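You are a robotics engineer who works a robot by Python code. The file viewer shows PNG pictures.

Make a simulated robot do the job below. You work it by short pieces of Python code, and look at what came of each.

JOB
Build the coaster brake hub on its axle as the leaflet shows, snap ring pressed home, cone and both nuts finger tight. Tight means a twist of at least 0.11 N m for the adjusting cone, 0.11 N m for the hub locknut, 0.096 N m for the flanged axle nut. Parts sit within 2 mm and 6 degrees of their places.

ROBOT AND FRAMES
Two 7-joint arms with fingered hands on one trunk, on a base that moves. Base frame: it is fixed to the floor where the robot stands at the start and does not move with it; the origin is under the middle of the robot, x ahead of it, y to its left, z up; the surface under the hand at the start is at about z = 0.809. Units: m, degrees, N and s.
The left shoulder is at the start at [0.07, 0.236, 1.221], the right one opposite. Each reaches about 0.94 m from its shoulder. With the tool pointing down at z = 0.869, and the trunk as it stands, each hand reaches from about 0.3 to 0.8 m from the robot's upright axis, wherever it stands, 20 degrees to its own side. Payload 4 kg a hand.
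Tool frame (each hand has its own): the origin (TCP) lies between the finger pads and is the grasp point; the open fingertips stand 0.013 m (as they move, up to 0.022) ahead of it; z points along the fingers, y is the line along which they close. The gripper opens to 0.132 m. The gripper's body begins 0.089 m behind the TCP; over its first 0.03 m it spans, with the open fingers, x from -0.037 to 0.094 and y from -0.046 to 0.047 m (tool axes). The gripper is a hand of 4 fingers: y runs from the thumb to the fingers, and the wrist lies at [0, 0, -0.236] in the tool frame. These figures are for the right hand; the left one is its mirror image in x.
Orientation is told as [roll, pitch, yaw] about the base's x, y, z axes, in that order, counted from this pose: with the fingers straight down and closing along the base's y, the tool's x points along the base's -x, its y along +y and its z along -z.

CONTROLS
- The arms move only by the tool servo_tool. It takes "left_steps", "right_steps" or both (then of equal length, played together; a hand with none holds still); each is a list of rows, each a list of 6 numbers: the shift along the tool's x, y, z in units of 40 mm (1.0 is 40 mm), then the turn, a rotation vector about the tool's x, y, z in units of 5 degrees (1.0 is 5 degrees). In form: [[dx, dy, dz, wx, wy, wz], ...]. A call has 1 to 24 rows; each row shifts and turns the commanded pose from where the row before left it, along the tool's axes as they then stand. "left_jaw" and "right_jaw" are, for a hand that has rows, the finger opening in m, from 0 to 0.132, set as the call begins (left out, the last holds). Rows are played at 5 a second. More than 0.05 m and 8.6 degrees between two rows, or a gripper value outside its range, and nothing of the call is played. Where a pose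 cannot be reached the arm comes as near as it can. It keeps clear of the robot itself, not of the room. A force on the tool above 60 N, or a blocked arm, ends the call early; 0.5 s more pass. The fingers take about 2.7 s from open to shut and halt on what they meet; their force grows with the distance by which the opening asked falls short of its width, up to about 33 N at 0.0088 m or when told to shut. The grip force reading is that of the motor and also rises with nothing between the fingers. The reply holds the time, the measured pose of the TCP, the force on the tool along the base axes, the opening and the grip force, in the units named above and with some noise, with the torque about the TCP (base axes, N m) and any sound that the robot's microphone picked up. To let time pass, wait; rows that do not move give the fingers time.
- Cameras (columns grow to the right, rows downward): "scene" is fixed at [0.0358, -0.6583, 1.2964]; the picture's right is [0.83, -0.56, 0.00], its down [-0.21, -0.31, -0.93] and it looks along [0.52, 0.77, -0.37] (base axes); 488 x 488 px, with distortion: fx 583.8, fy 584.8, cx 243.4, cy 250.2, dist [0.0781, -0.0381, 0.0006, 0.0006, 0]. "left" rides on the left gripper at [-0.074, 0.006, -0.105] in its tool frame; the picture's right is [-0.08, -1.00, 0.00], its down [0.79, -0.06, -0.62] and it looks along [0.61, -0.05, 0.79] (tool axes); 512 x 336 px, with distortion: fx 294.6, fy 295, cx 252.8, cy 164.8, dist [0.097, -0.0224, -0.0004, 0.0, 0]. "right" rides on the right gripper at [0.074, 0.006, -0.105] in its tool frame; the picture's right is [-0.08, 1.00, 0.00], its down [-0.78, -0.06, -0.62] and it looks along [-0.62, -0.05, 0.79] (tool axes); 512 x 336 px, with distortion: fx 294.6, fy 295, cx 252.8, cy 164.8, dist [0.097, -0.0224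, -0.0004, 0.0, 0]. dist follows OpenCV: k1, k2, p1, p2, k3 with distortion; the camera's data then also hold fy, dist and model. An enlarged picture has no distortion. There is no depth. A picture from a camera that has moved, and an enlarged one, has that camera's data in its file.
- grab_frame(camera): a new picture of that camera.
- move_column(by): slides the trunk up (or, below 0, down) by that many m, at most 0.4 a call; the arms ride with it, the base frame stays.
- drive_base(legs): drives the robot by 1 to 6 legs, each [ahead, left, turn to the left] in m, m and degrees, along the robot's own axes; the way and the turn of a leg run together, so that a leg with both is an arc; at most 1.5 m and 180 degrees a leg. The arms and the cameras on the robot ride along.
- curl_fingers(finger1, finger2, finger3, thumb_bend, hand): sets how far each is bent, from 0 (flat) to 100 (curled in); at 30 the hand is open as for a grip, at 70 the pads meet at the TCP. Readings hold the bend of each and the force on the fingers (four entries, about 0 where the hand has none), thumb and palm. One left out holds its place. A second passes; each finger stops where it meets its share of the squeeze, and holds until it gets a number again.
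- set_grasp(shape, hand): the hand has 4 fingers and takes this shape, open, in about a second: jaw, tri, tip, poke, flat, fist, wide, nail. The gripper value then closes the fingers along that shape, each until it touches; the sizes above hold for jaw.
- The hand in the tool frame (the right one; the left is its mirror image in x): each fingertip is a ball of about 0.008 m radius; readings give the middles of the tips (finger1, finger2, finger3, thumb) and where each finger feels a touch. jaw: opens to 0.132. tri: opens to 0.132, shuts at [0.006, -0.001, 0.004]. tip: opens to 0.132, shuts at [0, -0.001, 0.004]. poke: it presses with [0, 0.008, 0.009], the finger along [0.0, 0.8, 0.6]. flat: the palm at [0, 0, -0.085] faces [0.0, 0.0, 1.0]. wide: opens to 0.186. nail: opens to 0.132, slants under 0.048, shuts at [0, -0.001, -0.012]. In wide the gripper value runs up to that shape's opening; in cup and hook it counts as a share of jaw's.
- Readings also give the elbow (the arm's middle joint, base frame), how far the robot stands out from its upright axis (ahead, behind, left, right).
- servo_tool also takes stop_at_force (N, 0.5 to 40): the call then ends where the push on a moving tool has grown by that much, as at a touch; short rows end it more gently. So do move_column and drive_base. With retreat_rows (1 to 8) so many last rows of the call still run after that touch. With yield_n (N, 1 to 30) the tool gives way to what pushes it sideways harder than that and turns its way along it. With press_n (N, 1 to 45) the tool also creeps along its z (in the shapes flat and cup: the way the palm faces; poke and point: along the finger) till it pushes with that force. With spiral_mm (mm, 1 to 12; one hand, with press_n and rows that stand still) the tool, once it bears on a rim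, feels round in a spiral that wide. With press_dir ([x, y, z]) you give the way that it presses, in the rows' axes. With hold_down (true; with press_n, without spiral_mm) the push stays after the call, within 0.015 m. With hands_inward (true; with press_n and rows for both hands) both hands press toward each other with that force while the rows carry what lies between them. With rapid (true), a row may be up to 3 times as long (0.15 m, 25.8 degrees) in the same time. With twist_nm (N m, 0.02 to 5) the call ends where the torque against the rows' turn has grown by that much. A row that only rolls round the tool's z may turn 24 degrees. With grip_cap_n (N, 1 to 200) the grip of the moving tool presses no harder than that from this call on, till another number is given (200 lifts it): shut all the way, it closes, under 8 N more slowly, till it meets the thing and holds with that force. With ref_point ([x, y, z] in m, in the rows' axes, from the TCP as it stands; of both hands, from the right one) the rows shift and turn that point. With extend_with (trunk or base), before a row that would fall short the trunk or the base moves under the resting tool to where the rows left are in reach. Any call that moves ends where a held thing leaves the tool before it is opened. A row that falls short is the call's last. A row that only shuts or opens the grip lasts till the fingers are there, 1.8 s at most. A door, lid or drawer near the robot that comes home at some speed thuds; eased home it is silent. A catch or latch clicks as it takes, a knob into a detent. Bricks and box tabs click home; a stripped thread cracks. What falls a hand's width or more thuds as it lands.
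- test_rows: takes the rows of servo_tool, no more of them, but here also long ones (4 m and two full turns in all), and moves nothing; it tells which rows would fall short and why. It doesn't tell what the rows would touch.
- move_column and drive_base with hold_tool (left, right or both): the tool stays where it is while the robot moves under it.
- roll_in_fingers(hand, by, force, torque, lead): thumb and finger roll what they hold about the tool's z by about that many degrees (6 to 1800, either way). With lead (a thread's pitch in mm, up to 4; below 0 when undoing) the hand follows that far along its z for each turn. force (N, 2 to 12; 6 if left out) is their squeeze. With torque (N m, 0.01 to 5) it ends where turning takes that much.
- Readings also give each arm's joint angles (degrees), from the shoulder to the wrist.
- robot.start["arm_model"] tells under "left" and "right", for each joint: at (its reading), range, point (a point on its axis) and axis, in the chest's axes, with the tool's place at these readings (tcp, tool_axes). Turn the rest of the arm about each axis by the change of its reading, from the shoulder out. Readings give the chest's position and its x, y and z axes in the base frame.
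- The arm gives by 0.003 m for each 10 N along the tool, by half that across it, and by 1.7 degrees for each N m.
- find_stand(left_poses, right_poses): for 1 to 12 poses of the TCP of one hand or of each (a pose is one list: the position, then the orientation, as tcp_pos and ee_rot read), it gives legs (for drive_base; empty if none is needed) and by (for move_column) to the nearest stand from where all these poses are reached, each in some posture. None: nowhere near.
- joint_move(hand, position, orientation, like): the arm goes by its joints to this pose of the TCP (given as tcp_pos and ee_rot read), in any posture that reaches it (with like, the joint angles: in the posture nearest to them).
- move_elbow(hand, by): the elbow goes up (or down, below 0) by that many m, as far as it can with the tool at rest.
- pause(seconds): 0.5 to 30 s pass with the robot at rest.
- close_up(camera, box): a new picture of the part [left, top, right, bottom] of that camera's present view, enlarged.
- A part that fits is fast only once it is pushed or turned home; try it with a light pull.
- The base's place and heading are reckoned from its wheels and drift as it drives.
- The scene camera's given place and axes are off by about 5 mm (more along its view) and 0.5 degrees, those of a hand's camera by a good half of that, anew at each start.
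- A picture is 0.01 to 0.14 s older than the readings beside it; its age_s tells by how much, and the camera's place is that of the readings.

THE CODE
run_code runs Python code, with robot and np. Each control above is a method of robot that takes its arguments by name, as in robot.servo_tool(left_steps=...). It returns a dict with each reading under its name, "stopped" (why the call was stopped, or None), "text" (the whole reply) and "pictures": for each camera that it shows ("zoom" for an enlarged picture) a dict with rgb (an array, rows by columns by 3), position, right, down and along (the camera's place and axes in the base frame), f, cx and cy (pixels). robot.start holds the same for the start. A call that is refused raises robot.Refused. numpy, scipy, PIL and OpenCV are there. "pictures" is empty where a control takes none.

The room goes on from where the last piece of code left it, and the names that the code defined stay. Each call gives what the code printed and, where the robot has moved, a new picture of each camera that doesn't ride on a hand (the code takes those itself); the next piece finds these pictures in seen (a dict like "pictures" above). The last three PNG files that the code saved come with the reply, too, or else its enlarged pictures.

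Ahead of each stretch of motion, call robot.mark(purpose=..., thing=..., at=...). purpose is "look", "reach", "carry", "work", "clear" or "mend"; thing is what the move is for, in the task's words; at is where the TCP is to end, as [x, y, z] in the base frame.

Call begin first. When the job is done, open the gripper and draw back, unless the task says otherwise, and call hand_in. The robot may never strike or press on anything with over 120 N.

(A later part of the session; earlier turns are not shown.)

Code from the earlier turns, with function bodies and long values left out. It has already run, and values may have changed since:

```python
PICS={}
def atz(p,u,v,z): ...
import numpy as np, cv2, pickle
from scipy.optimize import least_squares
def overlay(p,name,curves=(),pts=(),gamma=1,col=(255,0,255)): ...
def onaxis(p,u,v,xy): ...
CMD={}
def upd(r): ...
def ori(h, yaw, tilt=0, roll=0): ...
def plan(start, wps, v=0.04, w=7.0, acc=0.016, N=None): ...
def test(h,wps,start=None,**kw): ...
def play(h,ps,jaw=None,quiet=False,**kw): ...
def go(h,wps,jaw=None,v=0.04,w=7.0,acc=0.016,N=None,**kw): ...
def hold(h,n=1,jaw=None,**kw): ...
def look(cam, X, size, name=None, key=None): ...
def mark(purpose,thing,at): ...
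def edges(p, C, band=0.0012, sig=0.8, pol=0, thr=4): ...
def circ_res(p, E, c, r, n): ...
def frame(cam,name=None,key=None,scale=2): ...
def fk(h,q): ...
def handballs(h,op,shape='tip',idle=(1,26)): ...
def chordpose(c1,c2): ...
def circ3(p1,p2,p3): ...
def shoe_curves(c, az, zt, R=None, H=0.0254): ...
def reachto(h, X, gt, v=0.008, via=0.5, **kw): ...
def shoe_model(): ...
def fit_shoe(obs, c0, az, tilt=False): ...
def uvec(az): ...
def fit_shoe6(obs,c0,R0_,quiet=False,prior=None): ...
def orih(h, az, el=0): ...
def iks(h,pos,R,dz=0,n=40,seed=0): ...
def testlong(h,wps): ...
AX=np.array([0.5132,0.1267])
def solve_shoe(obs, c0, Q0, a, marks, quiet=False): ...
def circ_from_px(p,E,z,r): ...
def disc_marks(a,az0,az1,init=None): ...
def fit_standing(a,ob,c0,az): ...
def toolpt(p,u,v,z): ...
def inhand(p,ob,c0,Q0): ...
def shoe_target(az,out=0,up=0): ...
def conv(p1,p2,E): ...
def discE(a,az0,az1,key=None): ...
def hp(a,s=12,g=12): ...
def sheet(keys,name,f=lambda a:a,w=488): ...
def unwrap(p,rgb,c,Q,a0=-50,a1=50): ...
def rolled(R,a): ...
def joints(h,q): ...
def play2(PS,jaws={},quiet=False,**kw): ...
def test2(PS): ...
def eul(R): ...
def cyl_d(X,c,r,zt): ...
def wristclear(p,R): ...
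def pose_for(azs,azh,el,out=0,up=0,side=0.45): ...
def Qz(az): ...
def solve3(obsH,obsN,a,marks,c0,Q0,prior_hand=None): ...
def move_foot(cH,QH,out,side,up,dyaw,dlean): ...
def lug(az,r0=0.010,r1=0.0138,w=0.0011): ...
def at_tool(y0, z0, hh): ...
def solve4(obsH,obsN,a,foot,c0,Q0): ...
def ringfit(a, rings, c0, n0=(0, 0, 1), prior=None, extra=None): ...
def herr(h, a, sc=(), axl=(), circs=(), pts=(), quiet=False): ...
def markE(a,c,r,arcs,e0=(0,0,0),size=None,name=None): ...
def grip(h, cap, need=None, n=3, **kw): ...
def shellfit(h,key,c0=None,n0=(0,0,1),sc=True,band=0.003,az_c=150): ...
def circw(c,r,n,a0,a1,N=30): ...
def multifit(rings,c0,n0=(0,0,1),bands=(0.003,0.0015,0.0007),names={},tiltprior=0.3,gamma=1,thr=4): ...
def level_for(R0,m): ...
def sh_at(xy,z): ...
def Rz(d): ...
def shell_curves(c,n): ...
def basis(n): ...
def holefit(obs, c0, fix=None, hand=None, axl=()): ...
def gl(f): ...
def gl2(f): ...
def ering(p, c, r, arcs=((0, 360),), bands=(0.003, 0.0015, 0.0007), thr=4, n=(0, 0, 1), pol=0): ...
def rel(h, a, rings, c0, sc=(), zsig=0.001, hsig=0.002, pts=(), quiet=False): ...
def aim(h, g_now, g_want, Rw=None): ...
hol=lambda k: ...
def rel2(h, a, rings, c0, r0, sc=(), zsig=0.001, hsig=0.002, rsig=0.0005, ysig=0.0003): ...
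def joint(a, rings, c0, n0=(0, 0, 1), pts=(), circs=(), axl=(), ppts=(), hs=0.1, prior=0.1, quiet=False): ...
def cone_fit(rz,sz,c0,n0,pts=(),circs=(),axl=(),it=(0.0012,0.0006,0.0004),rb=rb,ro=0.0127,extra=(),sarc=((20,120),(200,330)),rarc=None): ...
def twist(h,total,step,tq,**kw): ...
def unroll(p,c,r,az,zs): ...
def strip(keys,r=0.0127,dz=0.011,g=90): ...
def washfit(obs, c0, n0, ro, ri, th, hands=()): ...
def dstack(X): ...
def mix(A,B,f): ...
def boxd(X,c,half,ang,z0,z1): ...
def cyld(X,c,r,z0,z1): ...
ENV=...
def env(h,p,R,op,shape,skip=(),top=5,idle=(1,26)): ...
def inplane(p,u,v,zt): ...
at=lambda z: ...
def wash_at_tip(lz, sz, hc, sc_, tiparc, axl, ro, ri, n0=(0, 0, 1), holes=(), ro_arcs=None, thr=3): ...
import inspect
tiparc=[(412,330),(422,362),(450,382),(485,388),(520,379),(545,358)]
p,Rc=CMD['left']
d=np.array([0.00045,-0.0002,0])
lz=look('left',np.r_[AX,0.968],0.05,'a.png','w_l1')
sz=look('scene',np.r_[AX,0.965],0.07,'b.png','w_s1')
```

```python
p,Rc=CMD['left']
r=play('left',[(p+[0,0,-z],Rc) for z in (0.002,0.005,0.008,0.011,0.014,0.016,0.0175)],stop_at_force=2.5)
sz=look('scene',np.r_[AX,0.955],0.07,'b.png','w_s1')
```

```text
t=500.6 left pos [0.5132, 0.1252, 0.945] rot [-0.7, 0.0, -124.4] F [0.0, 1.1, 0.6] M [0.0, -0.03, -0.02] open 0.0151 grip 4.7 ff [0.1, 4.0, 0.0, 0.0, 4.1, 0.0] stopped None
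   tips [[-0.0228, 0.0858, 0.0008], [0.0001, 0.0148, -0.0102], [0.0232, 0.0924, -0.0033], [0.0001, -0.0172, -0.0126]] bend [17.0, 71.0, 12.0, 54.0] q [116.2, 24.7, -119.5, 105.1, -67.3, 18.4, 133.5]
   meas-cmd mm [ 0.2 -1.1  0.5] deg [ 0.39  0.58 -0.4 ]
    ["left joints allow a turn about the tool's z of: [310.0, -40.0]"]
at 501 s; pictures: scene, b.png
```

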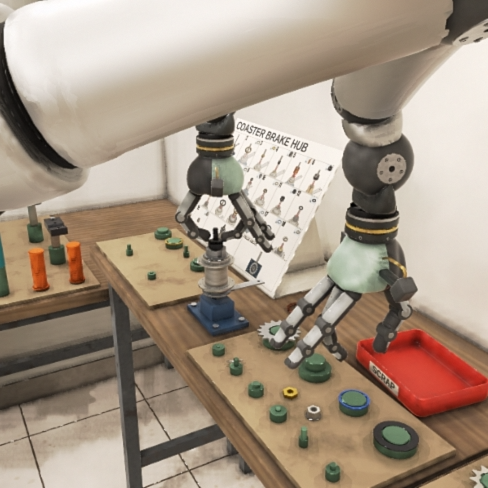

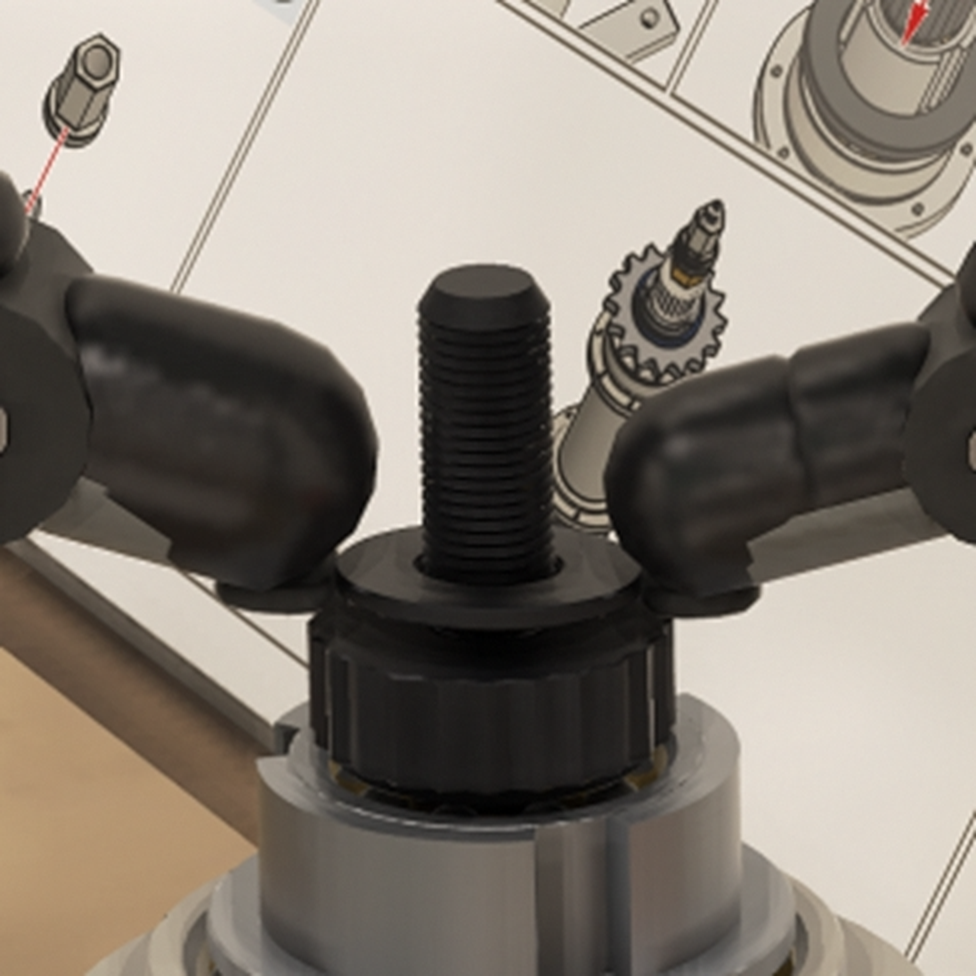

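```python
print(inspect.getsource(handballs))
print(list(ENV.keys()))
LN=np.array([0.4714,-0.1332,0.8165])
for shape,zt,op in (('nail',0.8103-0.003,0.029),('nail',0.8103-0.003,0.016),('tip',0.8103+0.0145,0.030)):
    print(shape,op)
    for yaw in (-58,-45,-30,-15,2,15,45,62,70,75,80,85,90,105,122,135,150,165,182):
        print('  ',yaw,env('right',np.r_[LN[:2],zt],ori('right',yaw),op,shape,skip=('board','locknut','table'),top=3))
a=look('right',LN,0.2,'a.png','ln_r0')
b=look('scene',LN,0.06,'b.png','ln_s0')
c=look('scene',[0.600,0.455,0.823],0.10,'c.png','sp_s0')
```

```text
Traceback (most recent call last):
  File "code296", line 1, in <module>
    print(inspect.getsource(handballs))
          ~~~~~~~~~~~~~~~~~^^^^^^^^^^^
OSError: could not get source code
at 501 s; pictures: none, as the robot has not moved
```

```python
print(list(ENV.keys()))
for x in handballs('right',0.029,'nail',(1,26)): print(np.round(np.array(x[0])*1000,1),round(x[1]*1000,1),x[2])
LN=np.array([0.4714,-0.1332,0.8165])
a=look('right',LN,0.2,'a.png','ln_r0')
b=look('scene',LN,0.06,'b.png','ln_s0')
c=look('scene',[0.600,0.455,0.823],0.10,'c.png','sp_s0')
```

```text
['plate', 'bolt', 'block', 'arm', 'disc', 'flange', 'axle', 'cone', 'driver', 'rboard', 'rusty', 'sprocket', 'leaf', 'tray', 'shellpeg', 'srpeg', 'bwpeg', 'swpeg', 'sw', 'peg2', 'fnut', 'lock', 'snap', 'cap']
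[  0.  35. -88.] 11.4 f2
[  0.   40.5 -78.5] 8.2 f2
[  0.   45.9 -68.9] 8.2 f2
[  0.   51.4 -59.4] 8.2 f2
[  0.   56.9 -49.8] 8.2 f2
[  0.   56.9 -49.8] 11.4 f2
[  0.   53.9 -41.9] 8.2 f2
[  0.   51.  -33.9] 8.2 f2
[  0.   48.1 -26. ] 8.2 f2
[  0.   45.2 -18.1] 8.2 f2
[  0.   45.2 -18.1] 11.4 f2
[  0.   39.5 -16.6] 8.2 f2
[  0.   33.8 -15. ] 8.2 f2
[  0.   28.2 -13.5] 8.2 f2
[  0.   22.5 -12. ] 8.2 f2
[  0. -35. -88.] 13.0 th
[  0.  -41.1 -78. ] 9.8 th
[  0.  -47.3 -68. ] 9.8 th
[  0.  -53.4 -58. ] 9.8 th
[  0.  -59.6 -47.9] 9.8 th
[  0.  -59.6 -47.9] 13.0 th
[  0.  -55.9 -40.3] 9.8 th
[  0.  -52.2 -32.8] 9.8 th
[  0.  -48.5 -25.2] 9.8 th
[  0.  -44.8 -17.6] 9.8 th
[  0.  -44.8 -17.6] 13.0 th
[  0.  -39.6 -16.2] 9.8 th
[  0.  -34.4 -14.8] 9.8 th
[  0.  -29.2 -13.4] 9.8 th
[  0. -24. -12.] 9.8 th
[-23.  35. -88.] 11.4 idle1
[-23.   42.3 -79.8] 8.2 idle1
[-23.   49.7 -71.6] 8.2 idle1
[-23.   57.  -63.4] 8.2 idle1
[-23.   64.4 -55.3] 8.2 idle1
[-23.   64.4 -55.3] 11.4 idle1
[-23.   69.9 -48.7] 8.2 idle1
[-23.   75.4 -42.2] 8.2 idle1
[-23.   80.9 -35.7] 8.2 idle1
[-23.   86.4 -29.1] 8.2 idle1
[-23.   86.4 -29.1] 11.4 idle1
[-23.   90.5 -25. ] 8.2 idle1
[-23.   94.7 -20.8] 8.2 idle1
[-23.   98.8 -16.7] 8.2 idle1
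[-23.  103.  -12.5] 8.2 idle1
[-23.  35. -88.] 11.4 idle26
[-23.   40.1 -78.3] 8.2 idle26
[-23.   45.3 -68.6] 8.2 idle26
[-23.   50.4 -58.8] 8.2 idle26
[-23.   55.6 -49.1] 8.2 idle26
[-23.   55.6 -49.1] 11.4 idle26
[-23.   59.4 -41.4] 8.2 idle26
[-23.   63.2 -33.6] 8.2 idle26
[-23.   67.  -25.8] 8.2 idle26
[-23.   70.8 -18.1] 8.2 idle26
[-23.   70.8 -18.1] 11.4 idle26
[-23.   72.8 -12.6] 8.2 idle26
[-23.   74.8  -7. ] 8.2 idle26
[-23.   76.8  -1.5] 8.2 idle26
[-23.   78.8   4. ] 8.2 idle26
[ 23.  35. -88.] 11.4 idle1
[ 23.   42.3 -79.8] 8.2 idle1
[ 23.   49.7 -71.6] 8.2 idle1
[ 23.   57.  -63.4] 8.2 idle1
[ 23.   64.4 -55.3] 8.2 idle1
[ 23.   64.4 -55.3] 11.4 idle1
[ 23.   69.9 -48.7] 8.2 idle1
[ 23.   75.4 -42.2] 8.2 idle1
[ 23.   80.9 -35.7] 8.2 idle1
[ 23.   86.4 -29.1] 8.2 idle1
[ 23.   86.4 -29.1] 11.4 idle1
[ 23.   90.5 -25. ] 8.2 idle1
[ 23.   94.7 -20.8] 8.2 idle1
[ 23.   98.8 -16.7] 8.2 idle1
[ 23.  103.  -12.5] 8.2 idle1
[ 23.  35. -88.] 11.4 idle26
[ 23.   40.1 -78.3] 8.2 idle26
[ 23.   45.3 -68.6] 8.2 idle26
[ 23.   50.4 -58.8] 8.2 idle26
[ 23.   55.6 -49.1] 8.2 idle26
[ 23.   55.6 -49.1] 11.4 idle26
[ 23.   59.4 -41.4] 8.2 idle26
[ 23.   63.2 -33.6] 8.2 idle26
[ 23.   67.  -25.8] 8.2 idle26
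[ 23.   70.8 -18.1] 8.2 idle26
[ 23.   70.8 -18.1] 11.4 idle26
[ 23.   72.8 -12.6] 8.2 idle26
[23.  74.8 -7. ] 8.2 idle26
[23.  76.8 -1.5] 8.2 idle26
[23.  78.8  4. ] 8.2 idle26
[ -22.  -28. -103.] 18.0 palm
[ -22.  -28. -130.] 18.0 palm
[ -22.    0. -103.] 18.0 palm
[ -22.    0. -130.] 18.0 palm
[ -22.   28. -103.] 18.0 palm
[ -22.   28. -130.] 18.0 palm
[   0.  -28. -103.] 18.0 palm
[   0.  -28. -130.] 18.0 palm
[   0.    0. -103.] 18.0 palm
[   0.    0. -130.] 18.0 palm
[   0.   28. -103.] 18.0 palm
[   0.   28. -130.] 18.0 palm
[  22.  -28. -103.] 18.0 palm
[  22.  -28. -130.] 18.0 palm
[  22.    0. -103.] 18.0 palm
[  22.    0. -130.] 18.0 palm
[  22.   28. -103.] 18.0 palm
[  22.   28. -130.] 18.0 palm
[  80.    6. -110.] 21.0 cam
[ -40.    0. -115.] 16.0 box
at 501 s; pictures: a.png, b.png, c.png
```

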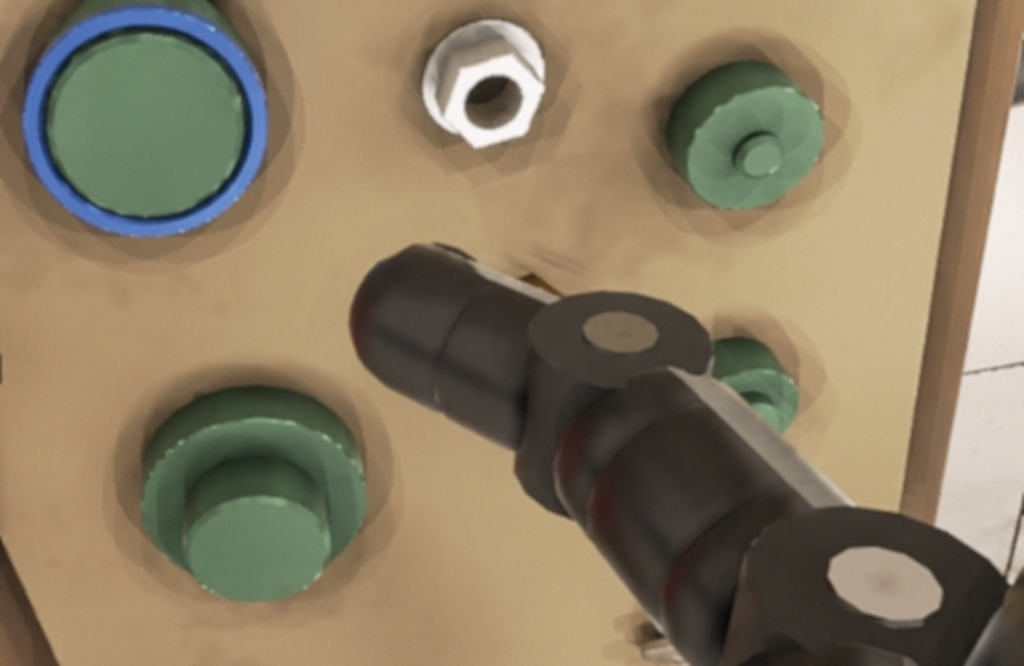

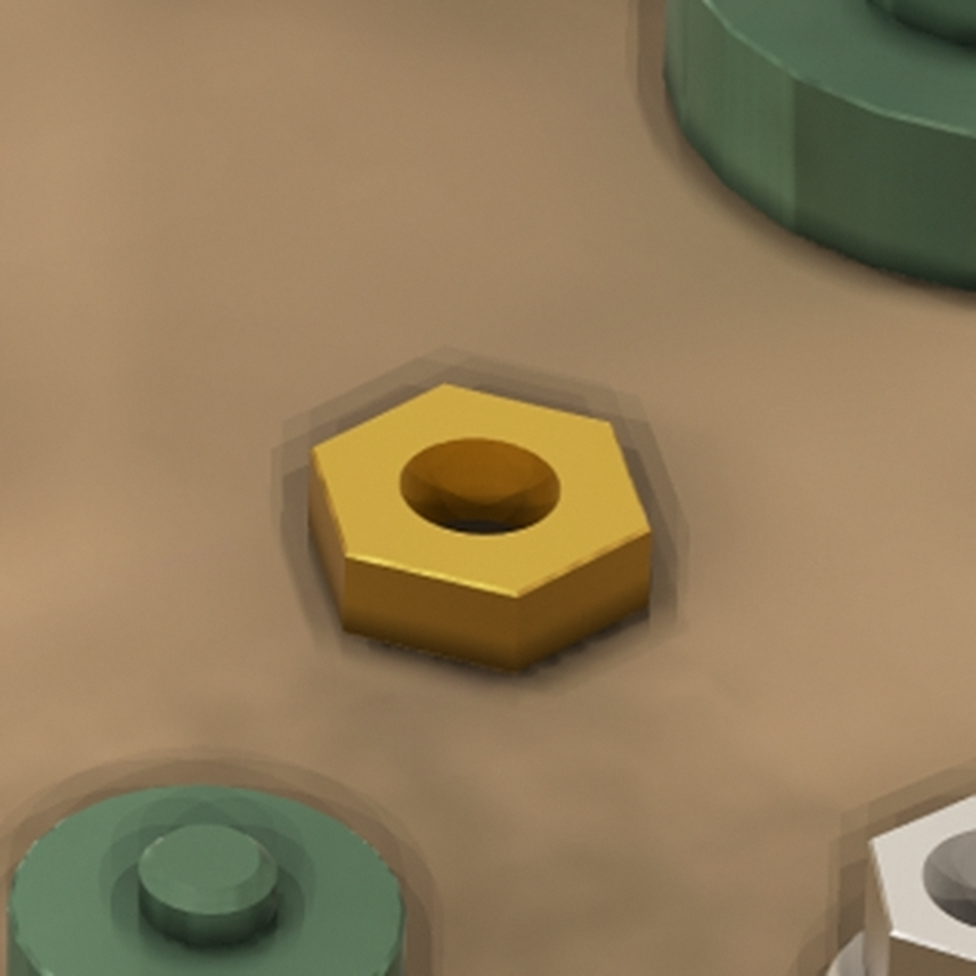

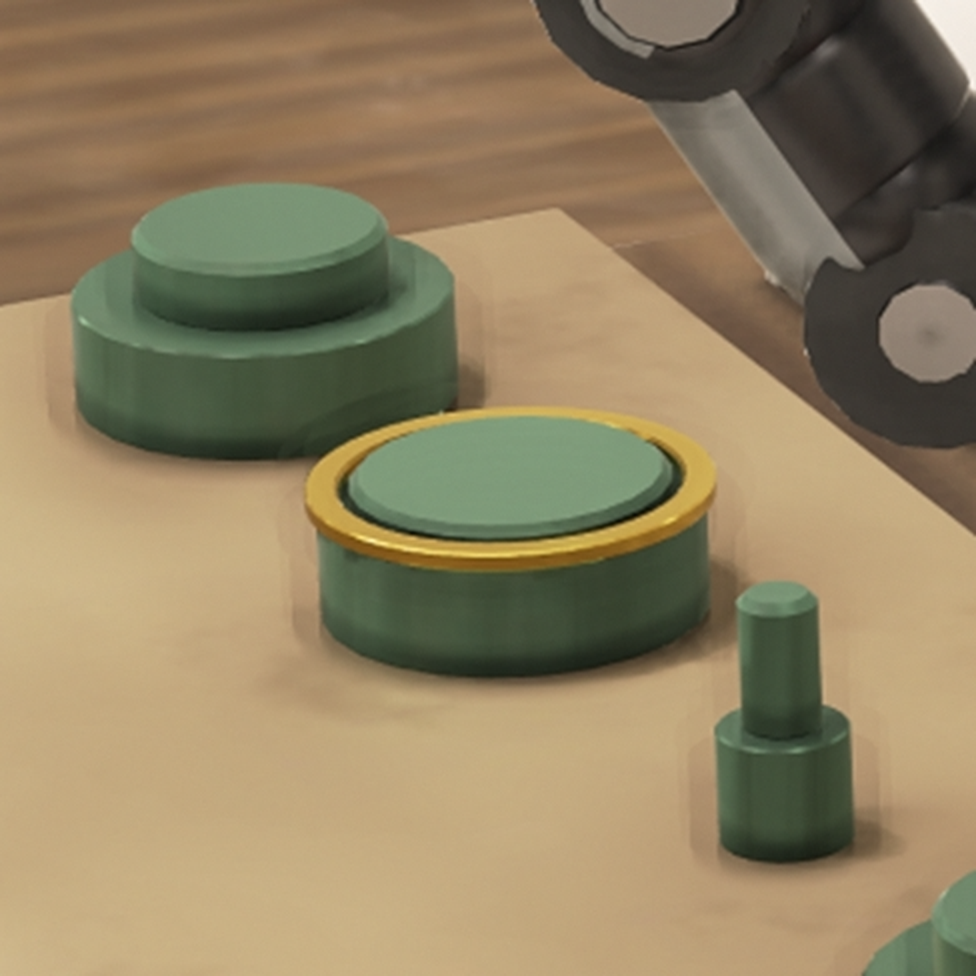

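```python
b=PICS['ln_s0']
bot=np.array([atz(b,*u,0.8103) for u in ((343,628),(514,672),(648,606))])
zt=np.mean([onaxis(b,*u,B[:2])[2] for u,B in zip(((346,553),(516,596),(650,530)),bot)]); print('top',zt)
top=np.array([atz(b,*u,zt) for u in ((445,384),(610,422),(650,530),(516,596),(346,553),(313,449))])
c=top.mean(0); print(c,np.linalg.norm(top-c,axis=1)*1000,np.degrees(np.arctan2(*(top-c)[:,1::-1].T)).round(1))
print('hole',np.linalg.norm(atz(b,400,484,zt)-atz(b,560,490,zt)))
LN=c
for shape,zt_,op in (('nail',0.8103+0.002,0.028),('nail',0.8103-0.002,0.016),('tip',0.8103+0.0145,0.030)):
    print(shape,op)
    for yaw in (-58,-45,-30,-15,2,15,45,62,70,75,80,85,90,105,122,135,150,165,182):
        print('  ',yaw,env('right',np.r_[LN[:2],zt_],ori('right',yaw),op,shape,skip=('rboard','lock'),top=3))
```

```text
top 0.8158001096935109
[ 0.4722 -0.1321  0.8158] [10.8665 10.8831 10.8832 10.9402 10.7885 10.7326] [  63.1    4.5  -57.1 -116.9 -176.9  123.7]
hole 0.009739562968866463
nail 0.028
   -58 [(-16.9, 'shellpeg', 'idle26'), (-7.1, 'peg2', 'th'), (-3.5, 'shellpeg', 'f2')]
   -45 [(-12.8, 'shellpeg', 'idle26'), (-10.9, 'sprocket', 'idle1'), (-5.4, 'peg2', 'th')]
   -30 [(-3.3, 'sprocket', 'idle1'), (-1.6, 'shellpeg', 'idle26'), (0.1, 'peg2', 'th')]
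   -15 [(-10.1, 'sprocket', 'idle1'), (-4.4, 'fnut', 'th'), (8.1, 'sw', 'idle26')]
   2 [(-9.4, 'sw', 'idle1'), (-6.8, 'swpeg', 'idle26'), (-5.4, 'swpeg', 'idle1')]
   15 [(-1.9, 'fnut', 'th'), (1.7, 'swpeg', 'idle1'), (1.8, 'sw', 'idle1')]
   45 [(-9.0, 'srpeg', 'f2'), (-0.2, 'swpeg', 'idle26'), (2.9, 'swpeg', 'idle1')]
   62 [(-8.4, 'srpeg', 'f2'), (7.3, 'srpeg', 'idle26'), (10.5, 'shellpeg', 'th')]
   70 [(-3.0, 'srpeg', 'f2'), (4.8, 'shellpeg', 'th'), (6.1, 'srpeg', 'idle26')]
   75 [(-0.6, 'srpeg', 'f2'), (1.4, 'shellpeg', 'th'), (6.5, 'srpeg', 'idle26')]
   80 [(-1.5, 'shellpeg', 'th'), (2.3, 'srpeg', 'f2'), (7.8, 'srpeg', 'idle26')]
   85 [(-3.9, 'shellpeg', 'th'), (5.5, 'srpeg', 'f2'), (9.8, 'srpeg', 'idle26')]
   90 [(-5.3, 'shellpeg', 'th'), (6.9, 'peg2', 'idle26'), (8.2, 'peg2', 'f2')]
   105 [(-7.6, 'shellpeg', 'th'), (-1.2, 'peg2', 'f2'), (1.5, 'peg2', 'idle26')]
   122 [(-5.6, 'shellpeg', 'th'), (-5.4, 'peg2', 'f2'), (6.1, 'peg2', 'idle26')]
   135 [(-3.3, 'peg2', 'f2'), (-2.1, 'shellpeg', 'th'), (2.6, 'peg2', 'idle26')]
   150 [(1.9, 'peg2', 'f2'), (2.5, 'peg2', 'idle26'), (3.3, 'fnut', 'idle26')]
   165 [(-2.5, 'fnut', 'f2'), (2.5, 'fnut', 'idle26'), (10.8, 'peg2', 'idle26')]
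   182 [(-3.7, 'snap', 'idle26'), (-3.0, 'fnut', 'f2'), (5.1, 'fnut', 'idle26')]
nail 0.016
   -58 [(-17.2, 'shellpeg', 'idle26'), (-8.7, 'peg2', 'th'), (-5.4, 'shellpeg', 'f2')]
   -45 [(-14.7, 'shellpeg', 'idle26'), (-10.9, 'sprocket', 'idle1'), (-7.4, 'peg2', 'th')]
   -30 [(-4.4, 'shellpeg', 'idle26'), (-3.3, 'sprocket', 'idle1'), (-0.2, 'peg2', 'th')]
   -15 [(-10.1, 'sprocket', 'idle1'), (-4.4, 'fnut', 'th'), (7.3, 'sw', 'idle1')]
   2 [(-13.4, 'sw', 'idle1'), (-8.6, 'swpeg', 'idle1'), (-6.8, 'swpeg', 'idle26')]
   15 [(-1.5, 'fnut', 'th'), (-0.2, 'swpeg', 'idle1'), (1.8, 'sw', 'idle1')]
   45 [(-7.5, 'srpeg', 'f2'), (-0.2, 'swpeg', 'idle26'), (1.6, 'swpeg', 'idle1')]
   62 [(-7.3, 'srpeg', 'f2'), (6.0, 'srpeg', 'idle26'), (10.1, 'shellpeg', 'th')]
   70 [(-5.2, 'srpeg', 'f2'), (4.7, 'srpeg', 'idle26'), (4.9, 'shellpeg', 'th')]
   75 [(-2.6, 'srpeg', 'f2'), (1.9, 'shellpeg', 'th'), (5.1, 'srpeg', 'idle26')]
   80 [(-1.0, 'shellpeg', 'th'), (0.4, 'srpeg', 'f2'), (6.5, 'srpeg', 'idle26')]
   85 [(-3.5, 'shellpeg', 'th'), (3.6, 'srpeg', 'f2'), (8.6, 'srpeg', 'idle26')]
   90 [(-5.7, 'shellpeg', 'th'), (5.5, 'peg2', 'idle26'), (6.9, 'srpeg', 'f2')]
   105 [(-8.9, 'shellpeg', 'th'), (-1.8, 'peg2', 'f2'), (-0.6, 'peg2', 'idle26')]
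   122 [(-7.1, 'shellpeg', 'th'), (-6.9, 'peg2', 'f2'), (4.7, 'peg2', 'idle26')]
   135 [(-5.7, 'peg2', 'f2'), (-1.5, 'shellpeg', 'th'), (0.8, 'peg2', 'idle26')]
   150 [(0.6, 'peg2', 'idle26'), (1.4, 'peg2', 'f2'), (1.4, 'fnut', 'idle26')]
   165 [(-2.8, 'fnut', 'f2'), (0.6, 'fnut', 'idle26'), (9.6, 'peg2', 'idle26')]
   182 [(-4.5, 'snap', 'idle26'), (-4.5, 'fnut', 'f2'), (3.4, 'snap', 'idle1')]
tip 0.03
   -58 [(-10.8, 'shellpeg', 'idle26'), (-0.7, 'peg2', 'th'), (0.8, 'sprocket', 'idle1')]
   -45 [(-9.9, 'shellpeg', 'idle26'), (-5.9, 'sprocket', 'idle1'), (-0.1, 'peg2', 'th')]
   -30 [(-2.8, 'sprocket', 'idle1'), (3.0, 'shellpeg', 'idle26'), (4.1, 'peg2', 'th')]
   -15 [(-5.9, 'sprocket', 'idle1'), (1.3, 'fnut', 'th'), (8.1, 'sw', 'idle26')]
   2 [(-6.8, 'swpeg', 'idle26'), (-0.0, 'sw', 'idle26'), (0.5, 'fnut', 'th')]
   15 [(3.0, 'swpeg', 'idle26'), (3.2, 'fnut', 'th'), (6.1, 'swpeg', 'idle1')]
   45 [(-2.7, 'srpeg', 'f2'), (-0.2, 'swpeg', 'idle26'), (9.6, 'sw', 'idle26')]
   62 [(-2.2, 'srpeg', 'f2'), (12.7, 'shellpeg', 'th'), (14.3, 'srpeg', 'idle26')]
   70 [(0.7, 'srpeg', 'f2'), (8.1, 'shellpeg', 'th'), (13.4, 'srpeg', 'idle26')]
   75 [(3.4, 'srpeg', 'f2'), (5.5, 'shellpeg', 'th'), (14.0, 'srpeg', 'idle26')]
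   80 [(3.3, 'shellpeg', 'th'), (6.3, 'srpeg', 'f2'), (15.3, 'srpeg', 'idle26')]
   85 [(1.6, 'shellpeg', 'th'), (8.7, 'srpeg', 'f2'), (14.2, 'peg2', 'f2')]
   90 [(0.4, 'shellpeg', 'th'), (11.2, 'srpeg', 'f2'), (11.4, 'peg2', 'f2')]
   105 [(-3.0, 'shellpeg', 'th'), (4.7, 'peg2', 'f2'), (8.2, 'peg2', 'idle26')]
   122 [(-0.2, 'shellpeg', 'th'), (1.9, 'peg2', 'f2'), (12.1, 'peg2', 'idle26')]
   135 [(2.8, 'peg2', 'f2'), (2.9, 'shellpeg', 'th'), (8.9, 'peg2', 'idle26')]
   150 [(6.8, 'peg2', 'f2'), (9.3, 'fnut', 'f2'), (9.6, 'peg2', 'idle26')]
   165 [(4.2, 'fnut', 'f2'), (8.7, 'fnut', 'idle26'), (14.6, 'peg2', 'f2')]
   182 [(-0.9, 'snap', 'idle26'), (3.4, 'fnut', 'f2'), (11.0, 'fnut', 'idle26')]
at 501 s; pictures: none, as the robot has not moved
```

```python
b=look('scene',[0.485,-0.118,0.82],0.17,'a.png','ln_s1')
c=look('scene',np.r_[AX,0.975],0.16,'b.png','kn_s')
d=frame('left','c.png','kn_l')
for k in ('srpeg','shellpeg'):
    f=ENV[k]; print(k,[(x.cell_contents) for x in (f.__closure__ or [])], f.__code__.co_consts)
```

```text
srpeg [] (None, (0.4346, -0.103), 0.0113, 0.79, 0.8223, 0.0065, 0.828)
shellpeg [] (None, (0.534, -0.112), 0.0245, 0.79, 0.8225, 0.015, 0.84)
at 501 s; pictures: a.png, b.png, c.png
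```

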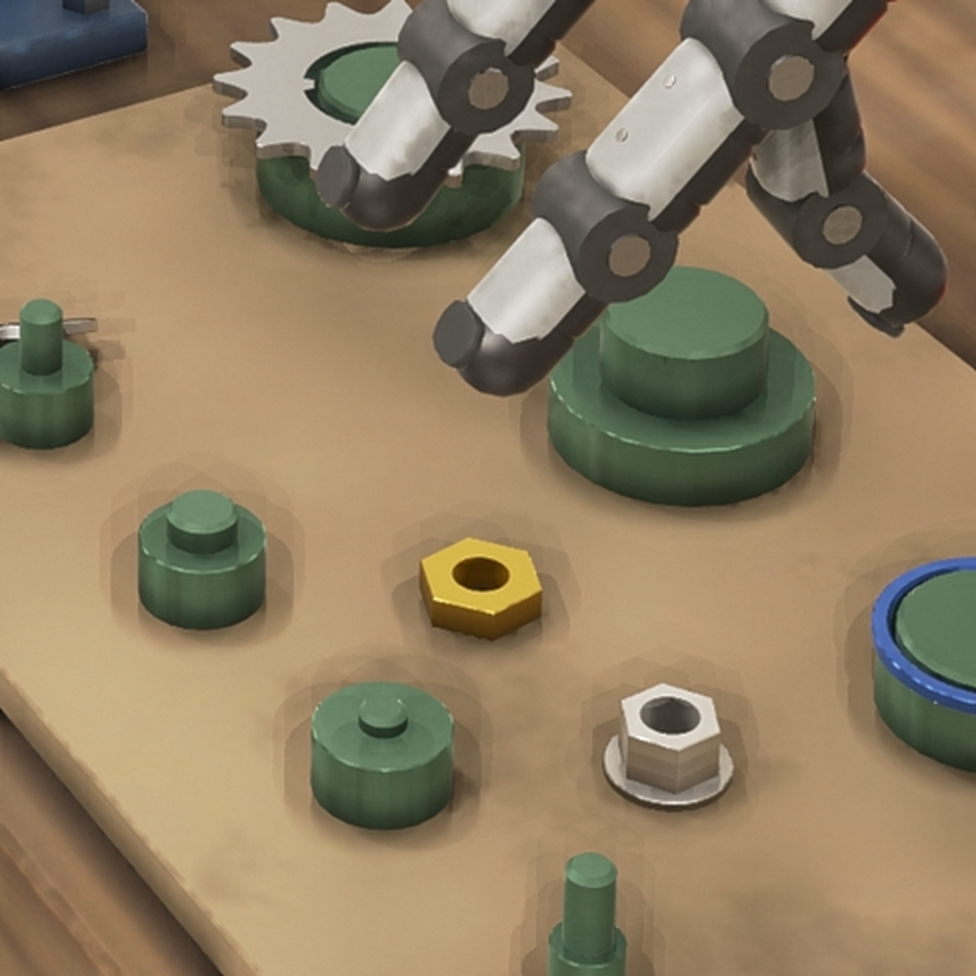

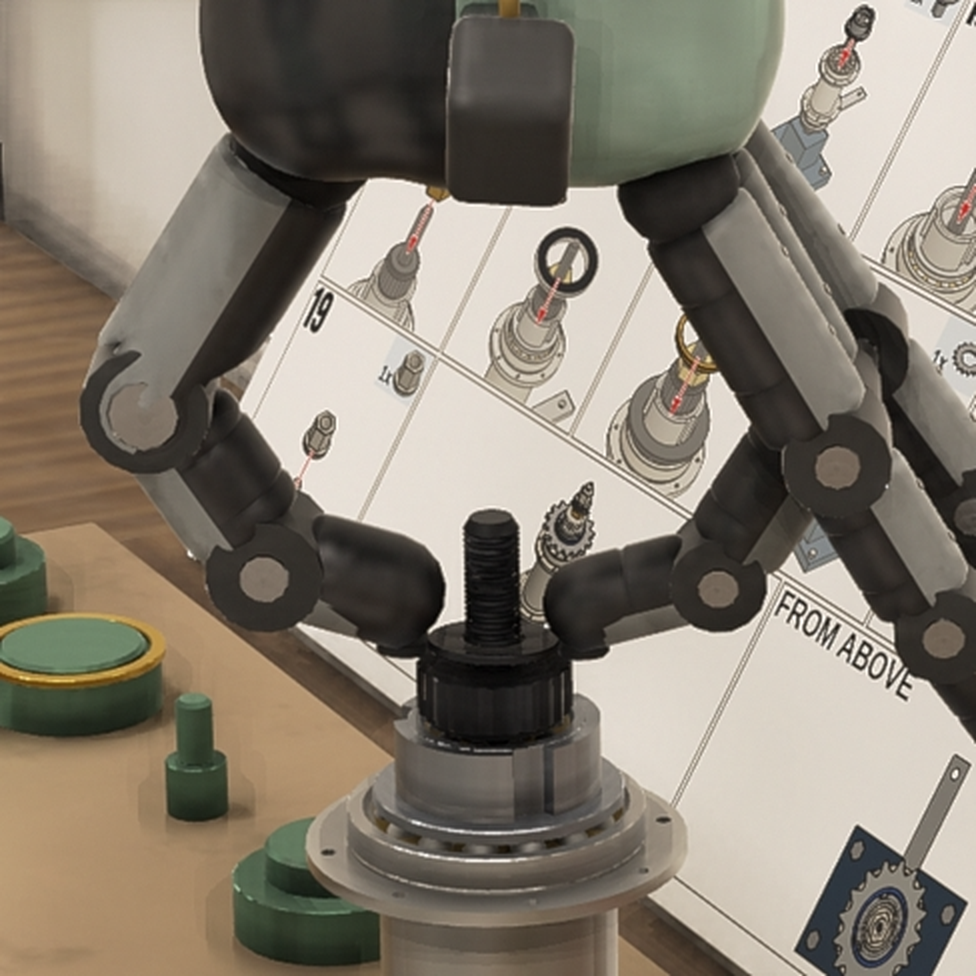

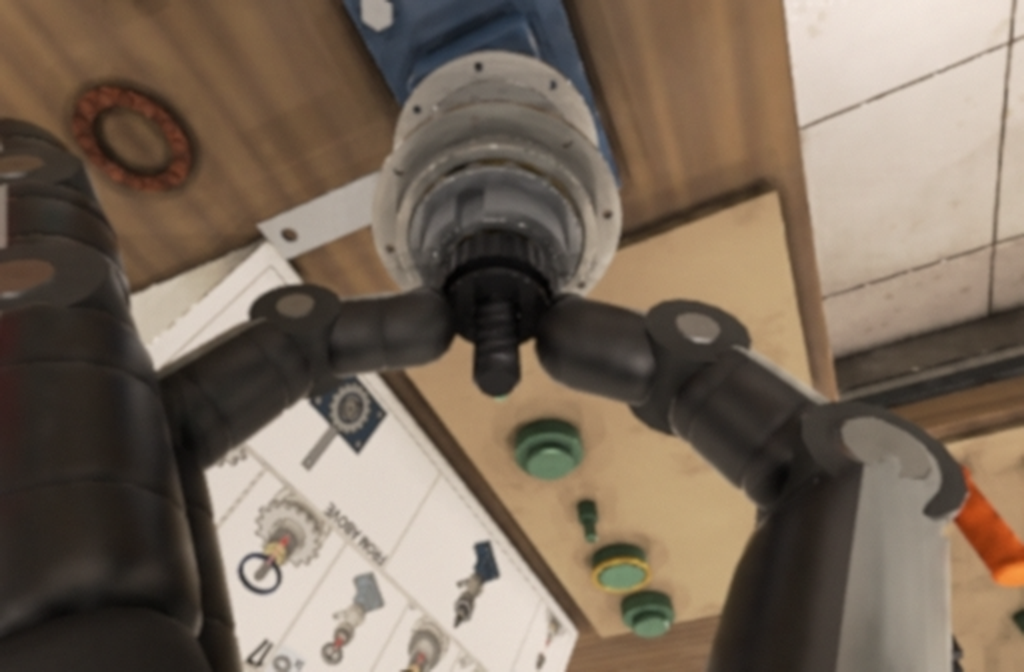

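```python
b=PICS['ln_s1']
def pegfit(p,c0,r0,h0,az=None):
    v=p['position']-np.r_[c0,0.81]; az=np.degrees(np.arctan2(v[1],v[0]))
    x=np.r_[c0,r0,h0]
    for bd in (0.002,0.001,0.0006):
        E1=edges(p,circw(np.r_[x[:2],0.8103],x[2],(0,0,1),az-70,az+70),bd)[0]
        E2=edges(p,circw(np.r_[x[:2],x[3]],x[2],(0,0,1),az+100,az+260),bd)[0]
        s=least_squares(lambda y:np.r_[circ_res(p,E1,np.r_[y[:2],0.8103],y[2],(0,0,1)),circ_res(p,E2,np.r_[y[:2],y[3]],y[2],(0,0,1))]*1000,x,loss='cauchy',f_scale=0.2,x_scale=1e-3); x=s.x
    return x
P1=pegfit(b,(0.435,-0.102),0.0113,0.8223); P2=pegfit(b,(0.5345,-0.111),0.0245,0.8225); P3=pegfit(b,(0.430,-0.161),0.012,0.8223)
print(P1.round(4),P2.round(4),P3.round(4))
cv=[]
for P in (P1,P2,P3): cv+=[circw(np.r_[P[:2],z],P[2],(0,0,1),0,360,50) for z in (0.8103,P[3])]
overlay(b,'o1.png',cv,pts=[LN])
for P in (P1,P2,P3):
    d=P[:2]-LN[:2]; print('dist',np.linalg.norm(d)*1000,'az',np.degrees(np.arctan2(d[1],d[0])))
for yaw in (70,72,74,76,78,80):
    u=np.array([np.cos(np.radians(yaw+90)),np.sin(np.radians(yaw+90))]); w=np.array([-u[1],u[0]])
    print(yaw,[(round(float((P[:2]-LN[:2])@u*1000),1),round(float(abs((P[:2]-LN[:2])@w)-P[2])*1000,1)) for P in (P1,P2,P3)])
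```

```text
[ 0.4345 -0.1029  0.0107  0.8221] [ 0.5338 -0.1118  0.0236  0.822 ] [ 0.4284 -0.1618  0.011   0.8225]
dist 47.680989600968026 az 142.25339938948196
dist 64.88010201548552 az 18.24707718084211
dist 52.8776112964435 az -145.85968350967684
70 [(45.4, 3.8), (-51.0, 16.5), (31.0, 31.9)]
72 [(44.9, 5.4), (-52.3, 14.7), (32.5, 30.8)]
74 [(44.3, 7.0), (-53.6, 12.9), (33.9, 29.6)]
76 [(43.6, 8.5), (-54.9, 11.0), (35.3, 28.4)]
78 [(42.9, 10.0), (-56.0, 9.1), (36.6, 27.2)]
80 [(42.2, 11.5), (-57.2, 7.1), (37.9, 25.9)]
at 501 s; pictures: o1.png
```

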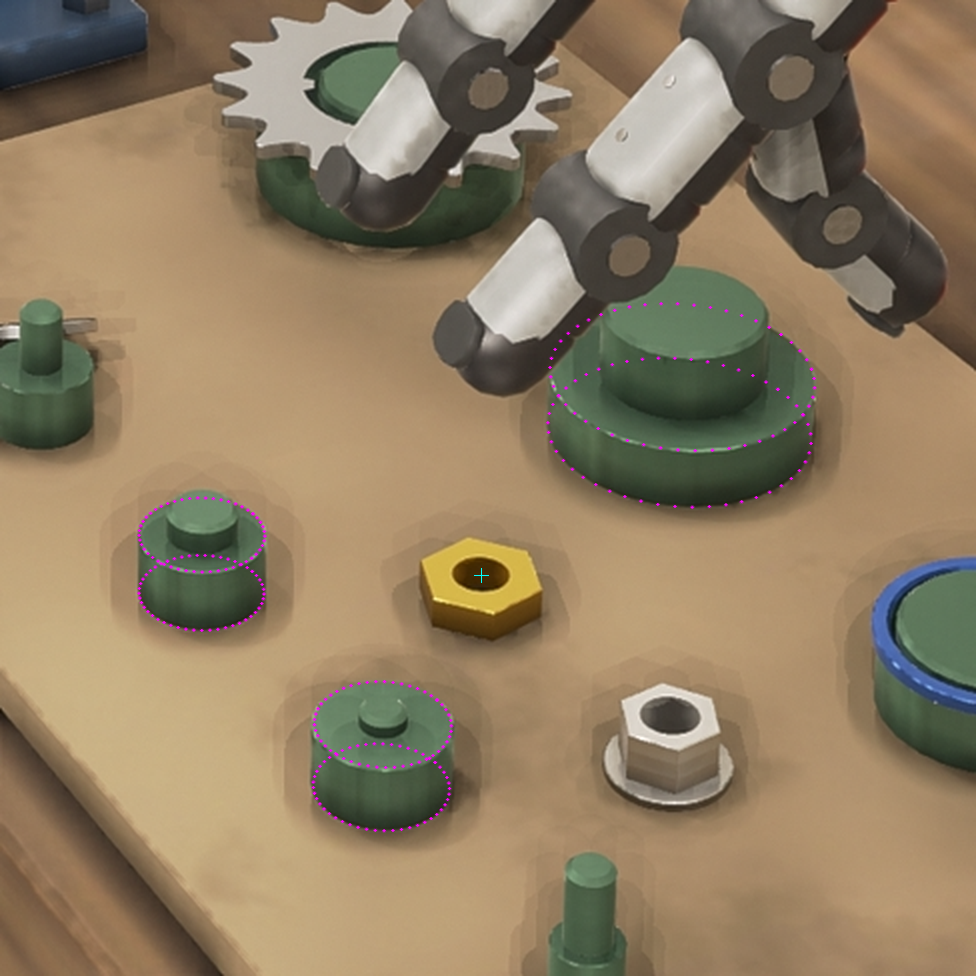

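```python
b=look('scene',[0.56,0.44,0.82],0.30,'a.png','sp_s1')
a=look('left',[0.58,0.44,0.82],0.30,'b.png','sp_l0')
p=PICS['sp_s0']
PA=pegfit(p,atz(p,513,610,0.8103)[:2],0.019,0.8223); print(PA)
for u in ((266,400),(784,835)): print(atz(p,*u,0.8103))
E,c=ering(p,atz(p,511,480,0.8238),0.0201); print(c)
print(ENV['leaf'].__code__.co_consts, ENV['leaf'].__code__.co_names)
```

```text
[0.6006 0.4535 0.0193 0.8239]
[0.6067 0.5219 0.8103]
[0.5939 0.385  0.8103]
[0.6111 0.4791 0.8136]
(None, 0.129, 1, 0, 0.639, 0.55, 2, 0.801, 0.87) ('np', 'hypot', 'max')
at 501 s; pictures: a.png, b.png
```

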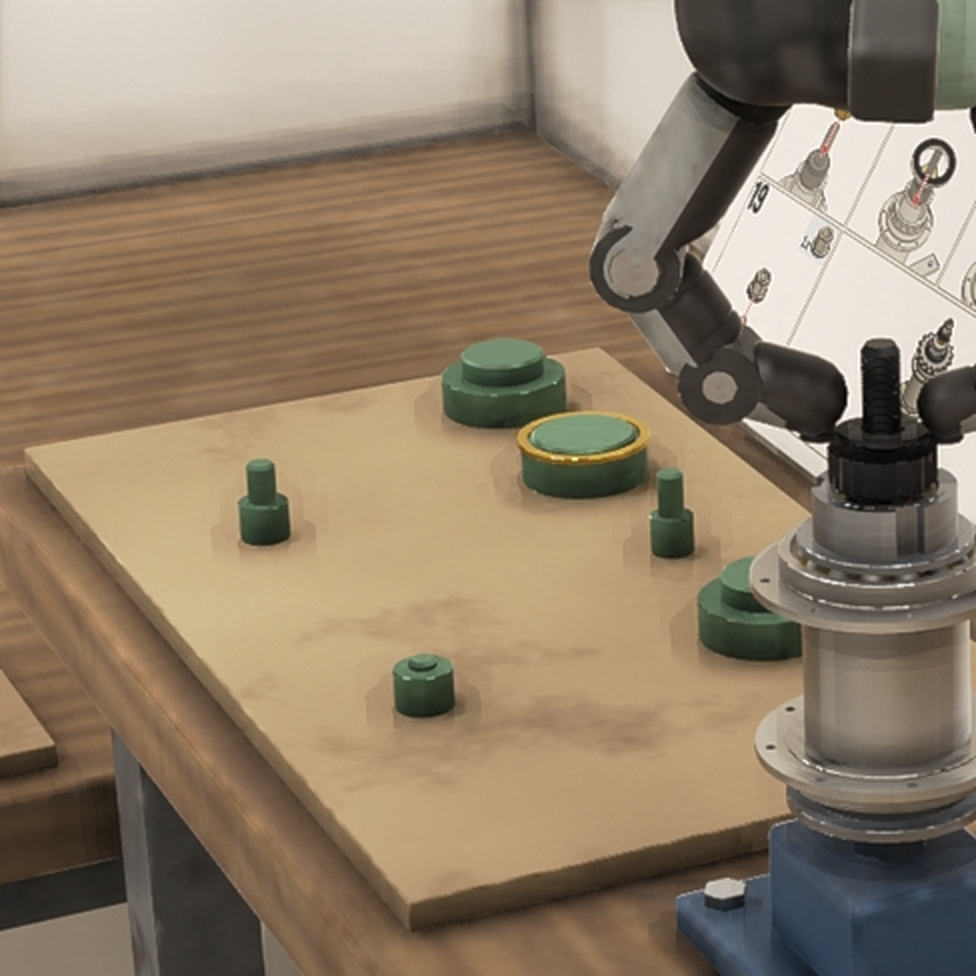

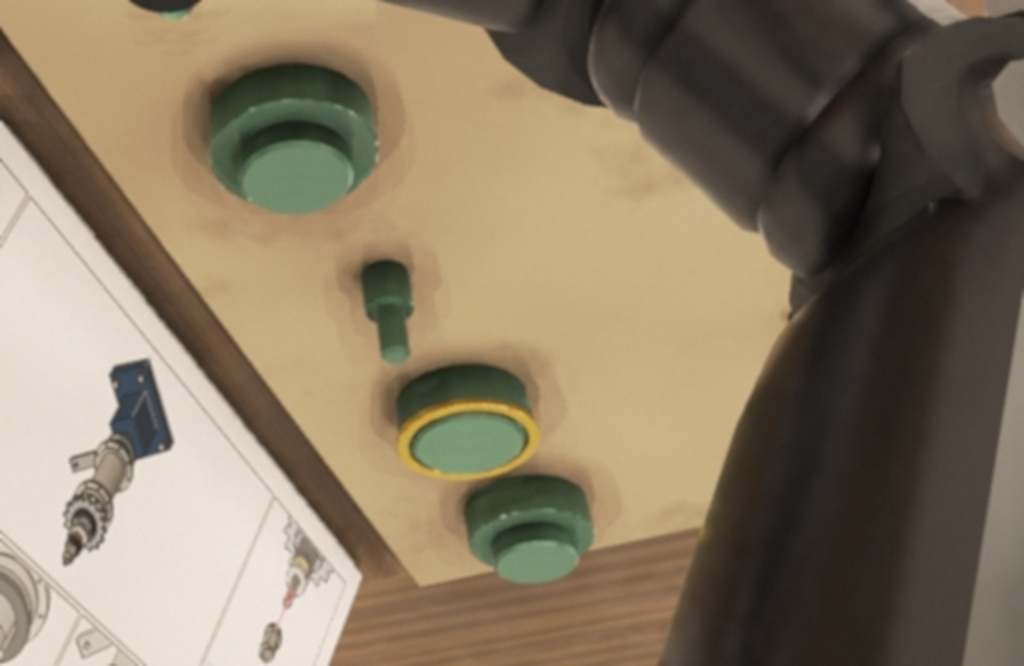

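```python
SP=np.array([0.6003,0.4535,0.8238])
p,Rc=CMD['left']; Rsp=ori('left',140)
W=[(p+[0,0,0.055],Rc,0.02),(np.r_[SP[:2],0.93],Rsp,0.04),(np.r_[SP[:2],0.872],Rsp)]
t=test('left',W); print(t['text'][:300])
ps=plan(CMD['left'],W); print(len(ps))
print(min((env('left',q,Rq,0.05,'nail',top=1)[0],i) for i,(q,Rq) in enumerate(ps[2:])))
mark('clear','black washer',W[-1][0])
r=hold('left',3,jaw=0.026)
sz=look('scene',np.r_[AX,0.955],0.07,'b.png','w_s2')
```

```text
every row is in reach
left fingertips at the last pose, as now bent (base frame): [[0.528, 0.403, 0.872], [0.591, 0.442, 0.884], [0.559, 0.368, 0.876], [0.612, 0.467, 0.886]]
every row is in reach
left fingertips at the last pose, as now bent (base frame): [[0.528, 0.403, 0.872], [0.591, 0.442, 0.884], [0.559, 0.368, 0.876], [0.612, 0.467, 0.886]]
19
((24.8, 'axle', 'f2'), 1)
t=502.5 left pos [0.5131, 0.1249, 0.9451] rot [-0.7, 0.0, -124.4] F [-0.6, 0.5, 0.9] M [0.03, 0.04, 0.0] open 0.0251 grip 0.1 ff [0.0, 0.0, 0.1, 0.0, 0.1, 0.0] stopped None
   tips [[-0.0229, 0.1006, -0.0108], [-0.0002, 0.0204, -0.0097], [0.0235, 0.0967, -0.007], [-0.0003, -0.0233, -0.0138]] bend [2.0, 67.0, 6.0, 51.0] q [116.2, 24.7, -119.5, 105.1, -67.2, 18.5, 133.5]
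   meas-cmd mm [ 0.1 -1.4  0.6] deg [ 0.39  0.58 -0.4 ]
    ["left joints allow a turn about the tool's z of: [310.0, -40.0]"]
at 503 s; pictures: scene, b.png
```

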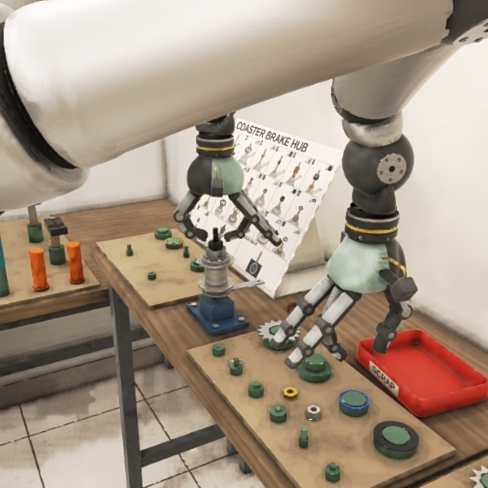

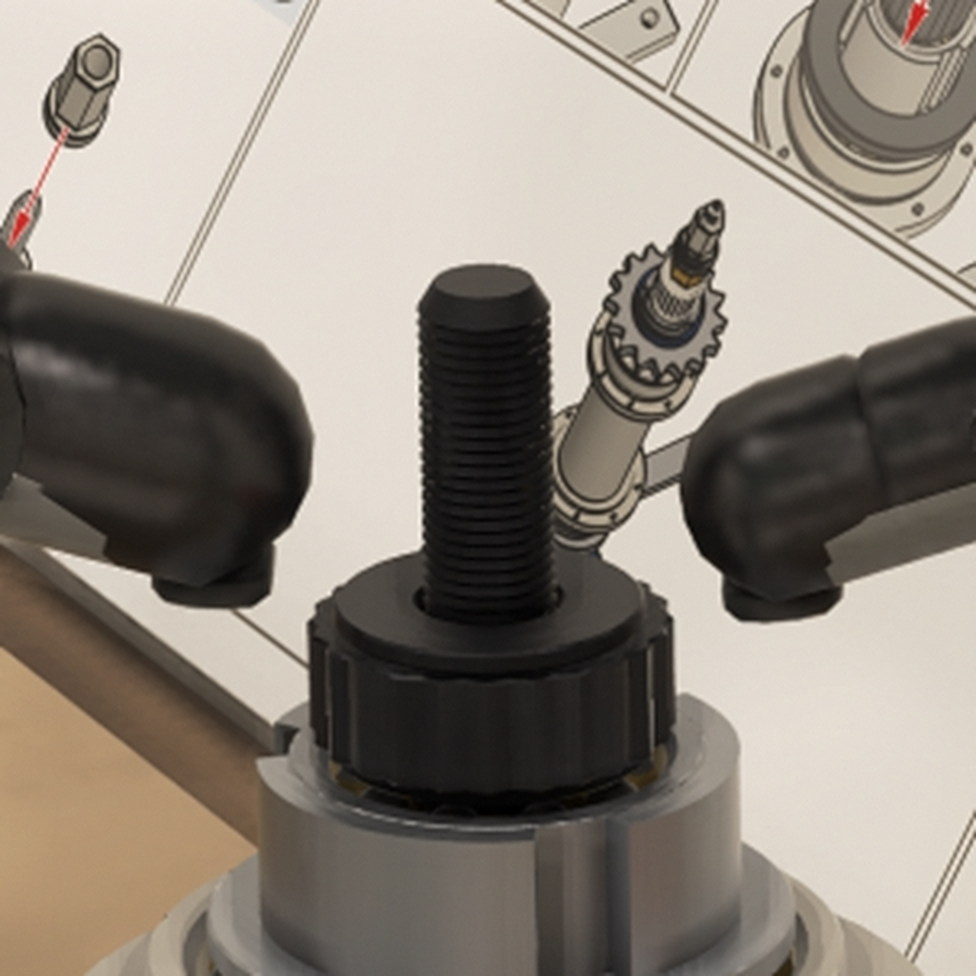

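```python
r=go('left',W,jaw=0.045)
Rln=ori('right',77)
Wr=[(np.r_[LN[:2],0.865],Rln,0.02),(np.r_[LN[:2],0.828],Rln)]
print(test('right',Wr)['text'][:40])
mark('reach','hub locknut',np.r_[LN[:2],0.810])
r=robot.set_grasp(shape='nail',hand='right'); upd(r)
r=go('right',Wr,jaw=0.026,v=0.02,N=12)
a=look('right',LN,0.075,'a.png','ln_r1')
b=look('scene',LN+[0,0,0.008],0.10,'b.png','ln_s2')
```

```text
t=506.8 left pos [0.5992, 0.455, 0.8722] rot [0.0, -0.8, 140.1] F [-0.3, 0.6, 0.2] M [-0.01, 0.02, -0.01] open 0.0471 grip 0.2 ff [0.1, 0.0, 0.1, 0.0, 0.0, 0.0] stopped None
   tips [[-0.0233, 0.1003, -0.0103], [0.0001, 0.0304, -0.0113], [0.0227, 0.1033, -0.0123], [0.0, -0.0324, -0.0121]] bend [2.0, 60.0, 1.0, 42.0] q [106.1, 45.9, -129.5, 69.2, -68.1, 19.6, -16.7]
   meas-cmd mm [-1.1  1.5  0.2] deg [0.51 0.61 0.1 ]
    ["left joints allow a turn about the tool's z of: [160.0, -200.0]"]
every row is in reach
right fingertips at the last pose, as now bent (base frame): [[0.367, -0.13, 0.839], [0.447, -0.125, 0.821], [0.377, -0.086, 0.84], [0.499, -0.138, 0.823]]
every row is in reach
right fingertips a
t=510.6 right pos [0.4729, -0.1311, 0.8259] rot [0.1, -0.2, 76.7] F [-0.1, 0.0, -0.5] M [-0.02, -0.01, 0.01] open 0.026 grip 0.1 ff [0.1, 0.0, 0.1, 0.0, 0.1, 0.1] stopped None
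   tips [[0.0226, 0.1028, -0.0134], [0.0001, 0.0195, -0.0111], [-0.0224, 0.1006, -0.0099], [0.0001, -0.0241, -0.0135]] bend [1.0, 68.0, 2.0, 50.0] q [104.3, 26.1, -124.4, 110.0, -59.2, 3.0, 4.1]
   meas-cmd mm [ 0.7  1.  -2.1] deg [ 0.22  0.05 -0.3 ]
    ["right joints allow a turn about the tool's z of: [170.0, -180.0]"]
at 511 s; pictures: scene, a.png, b.png
```

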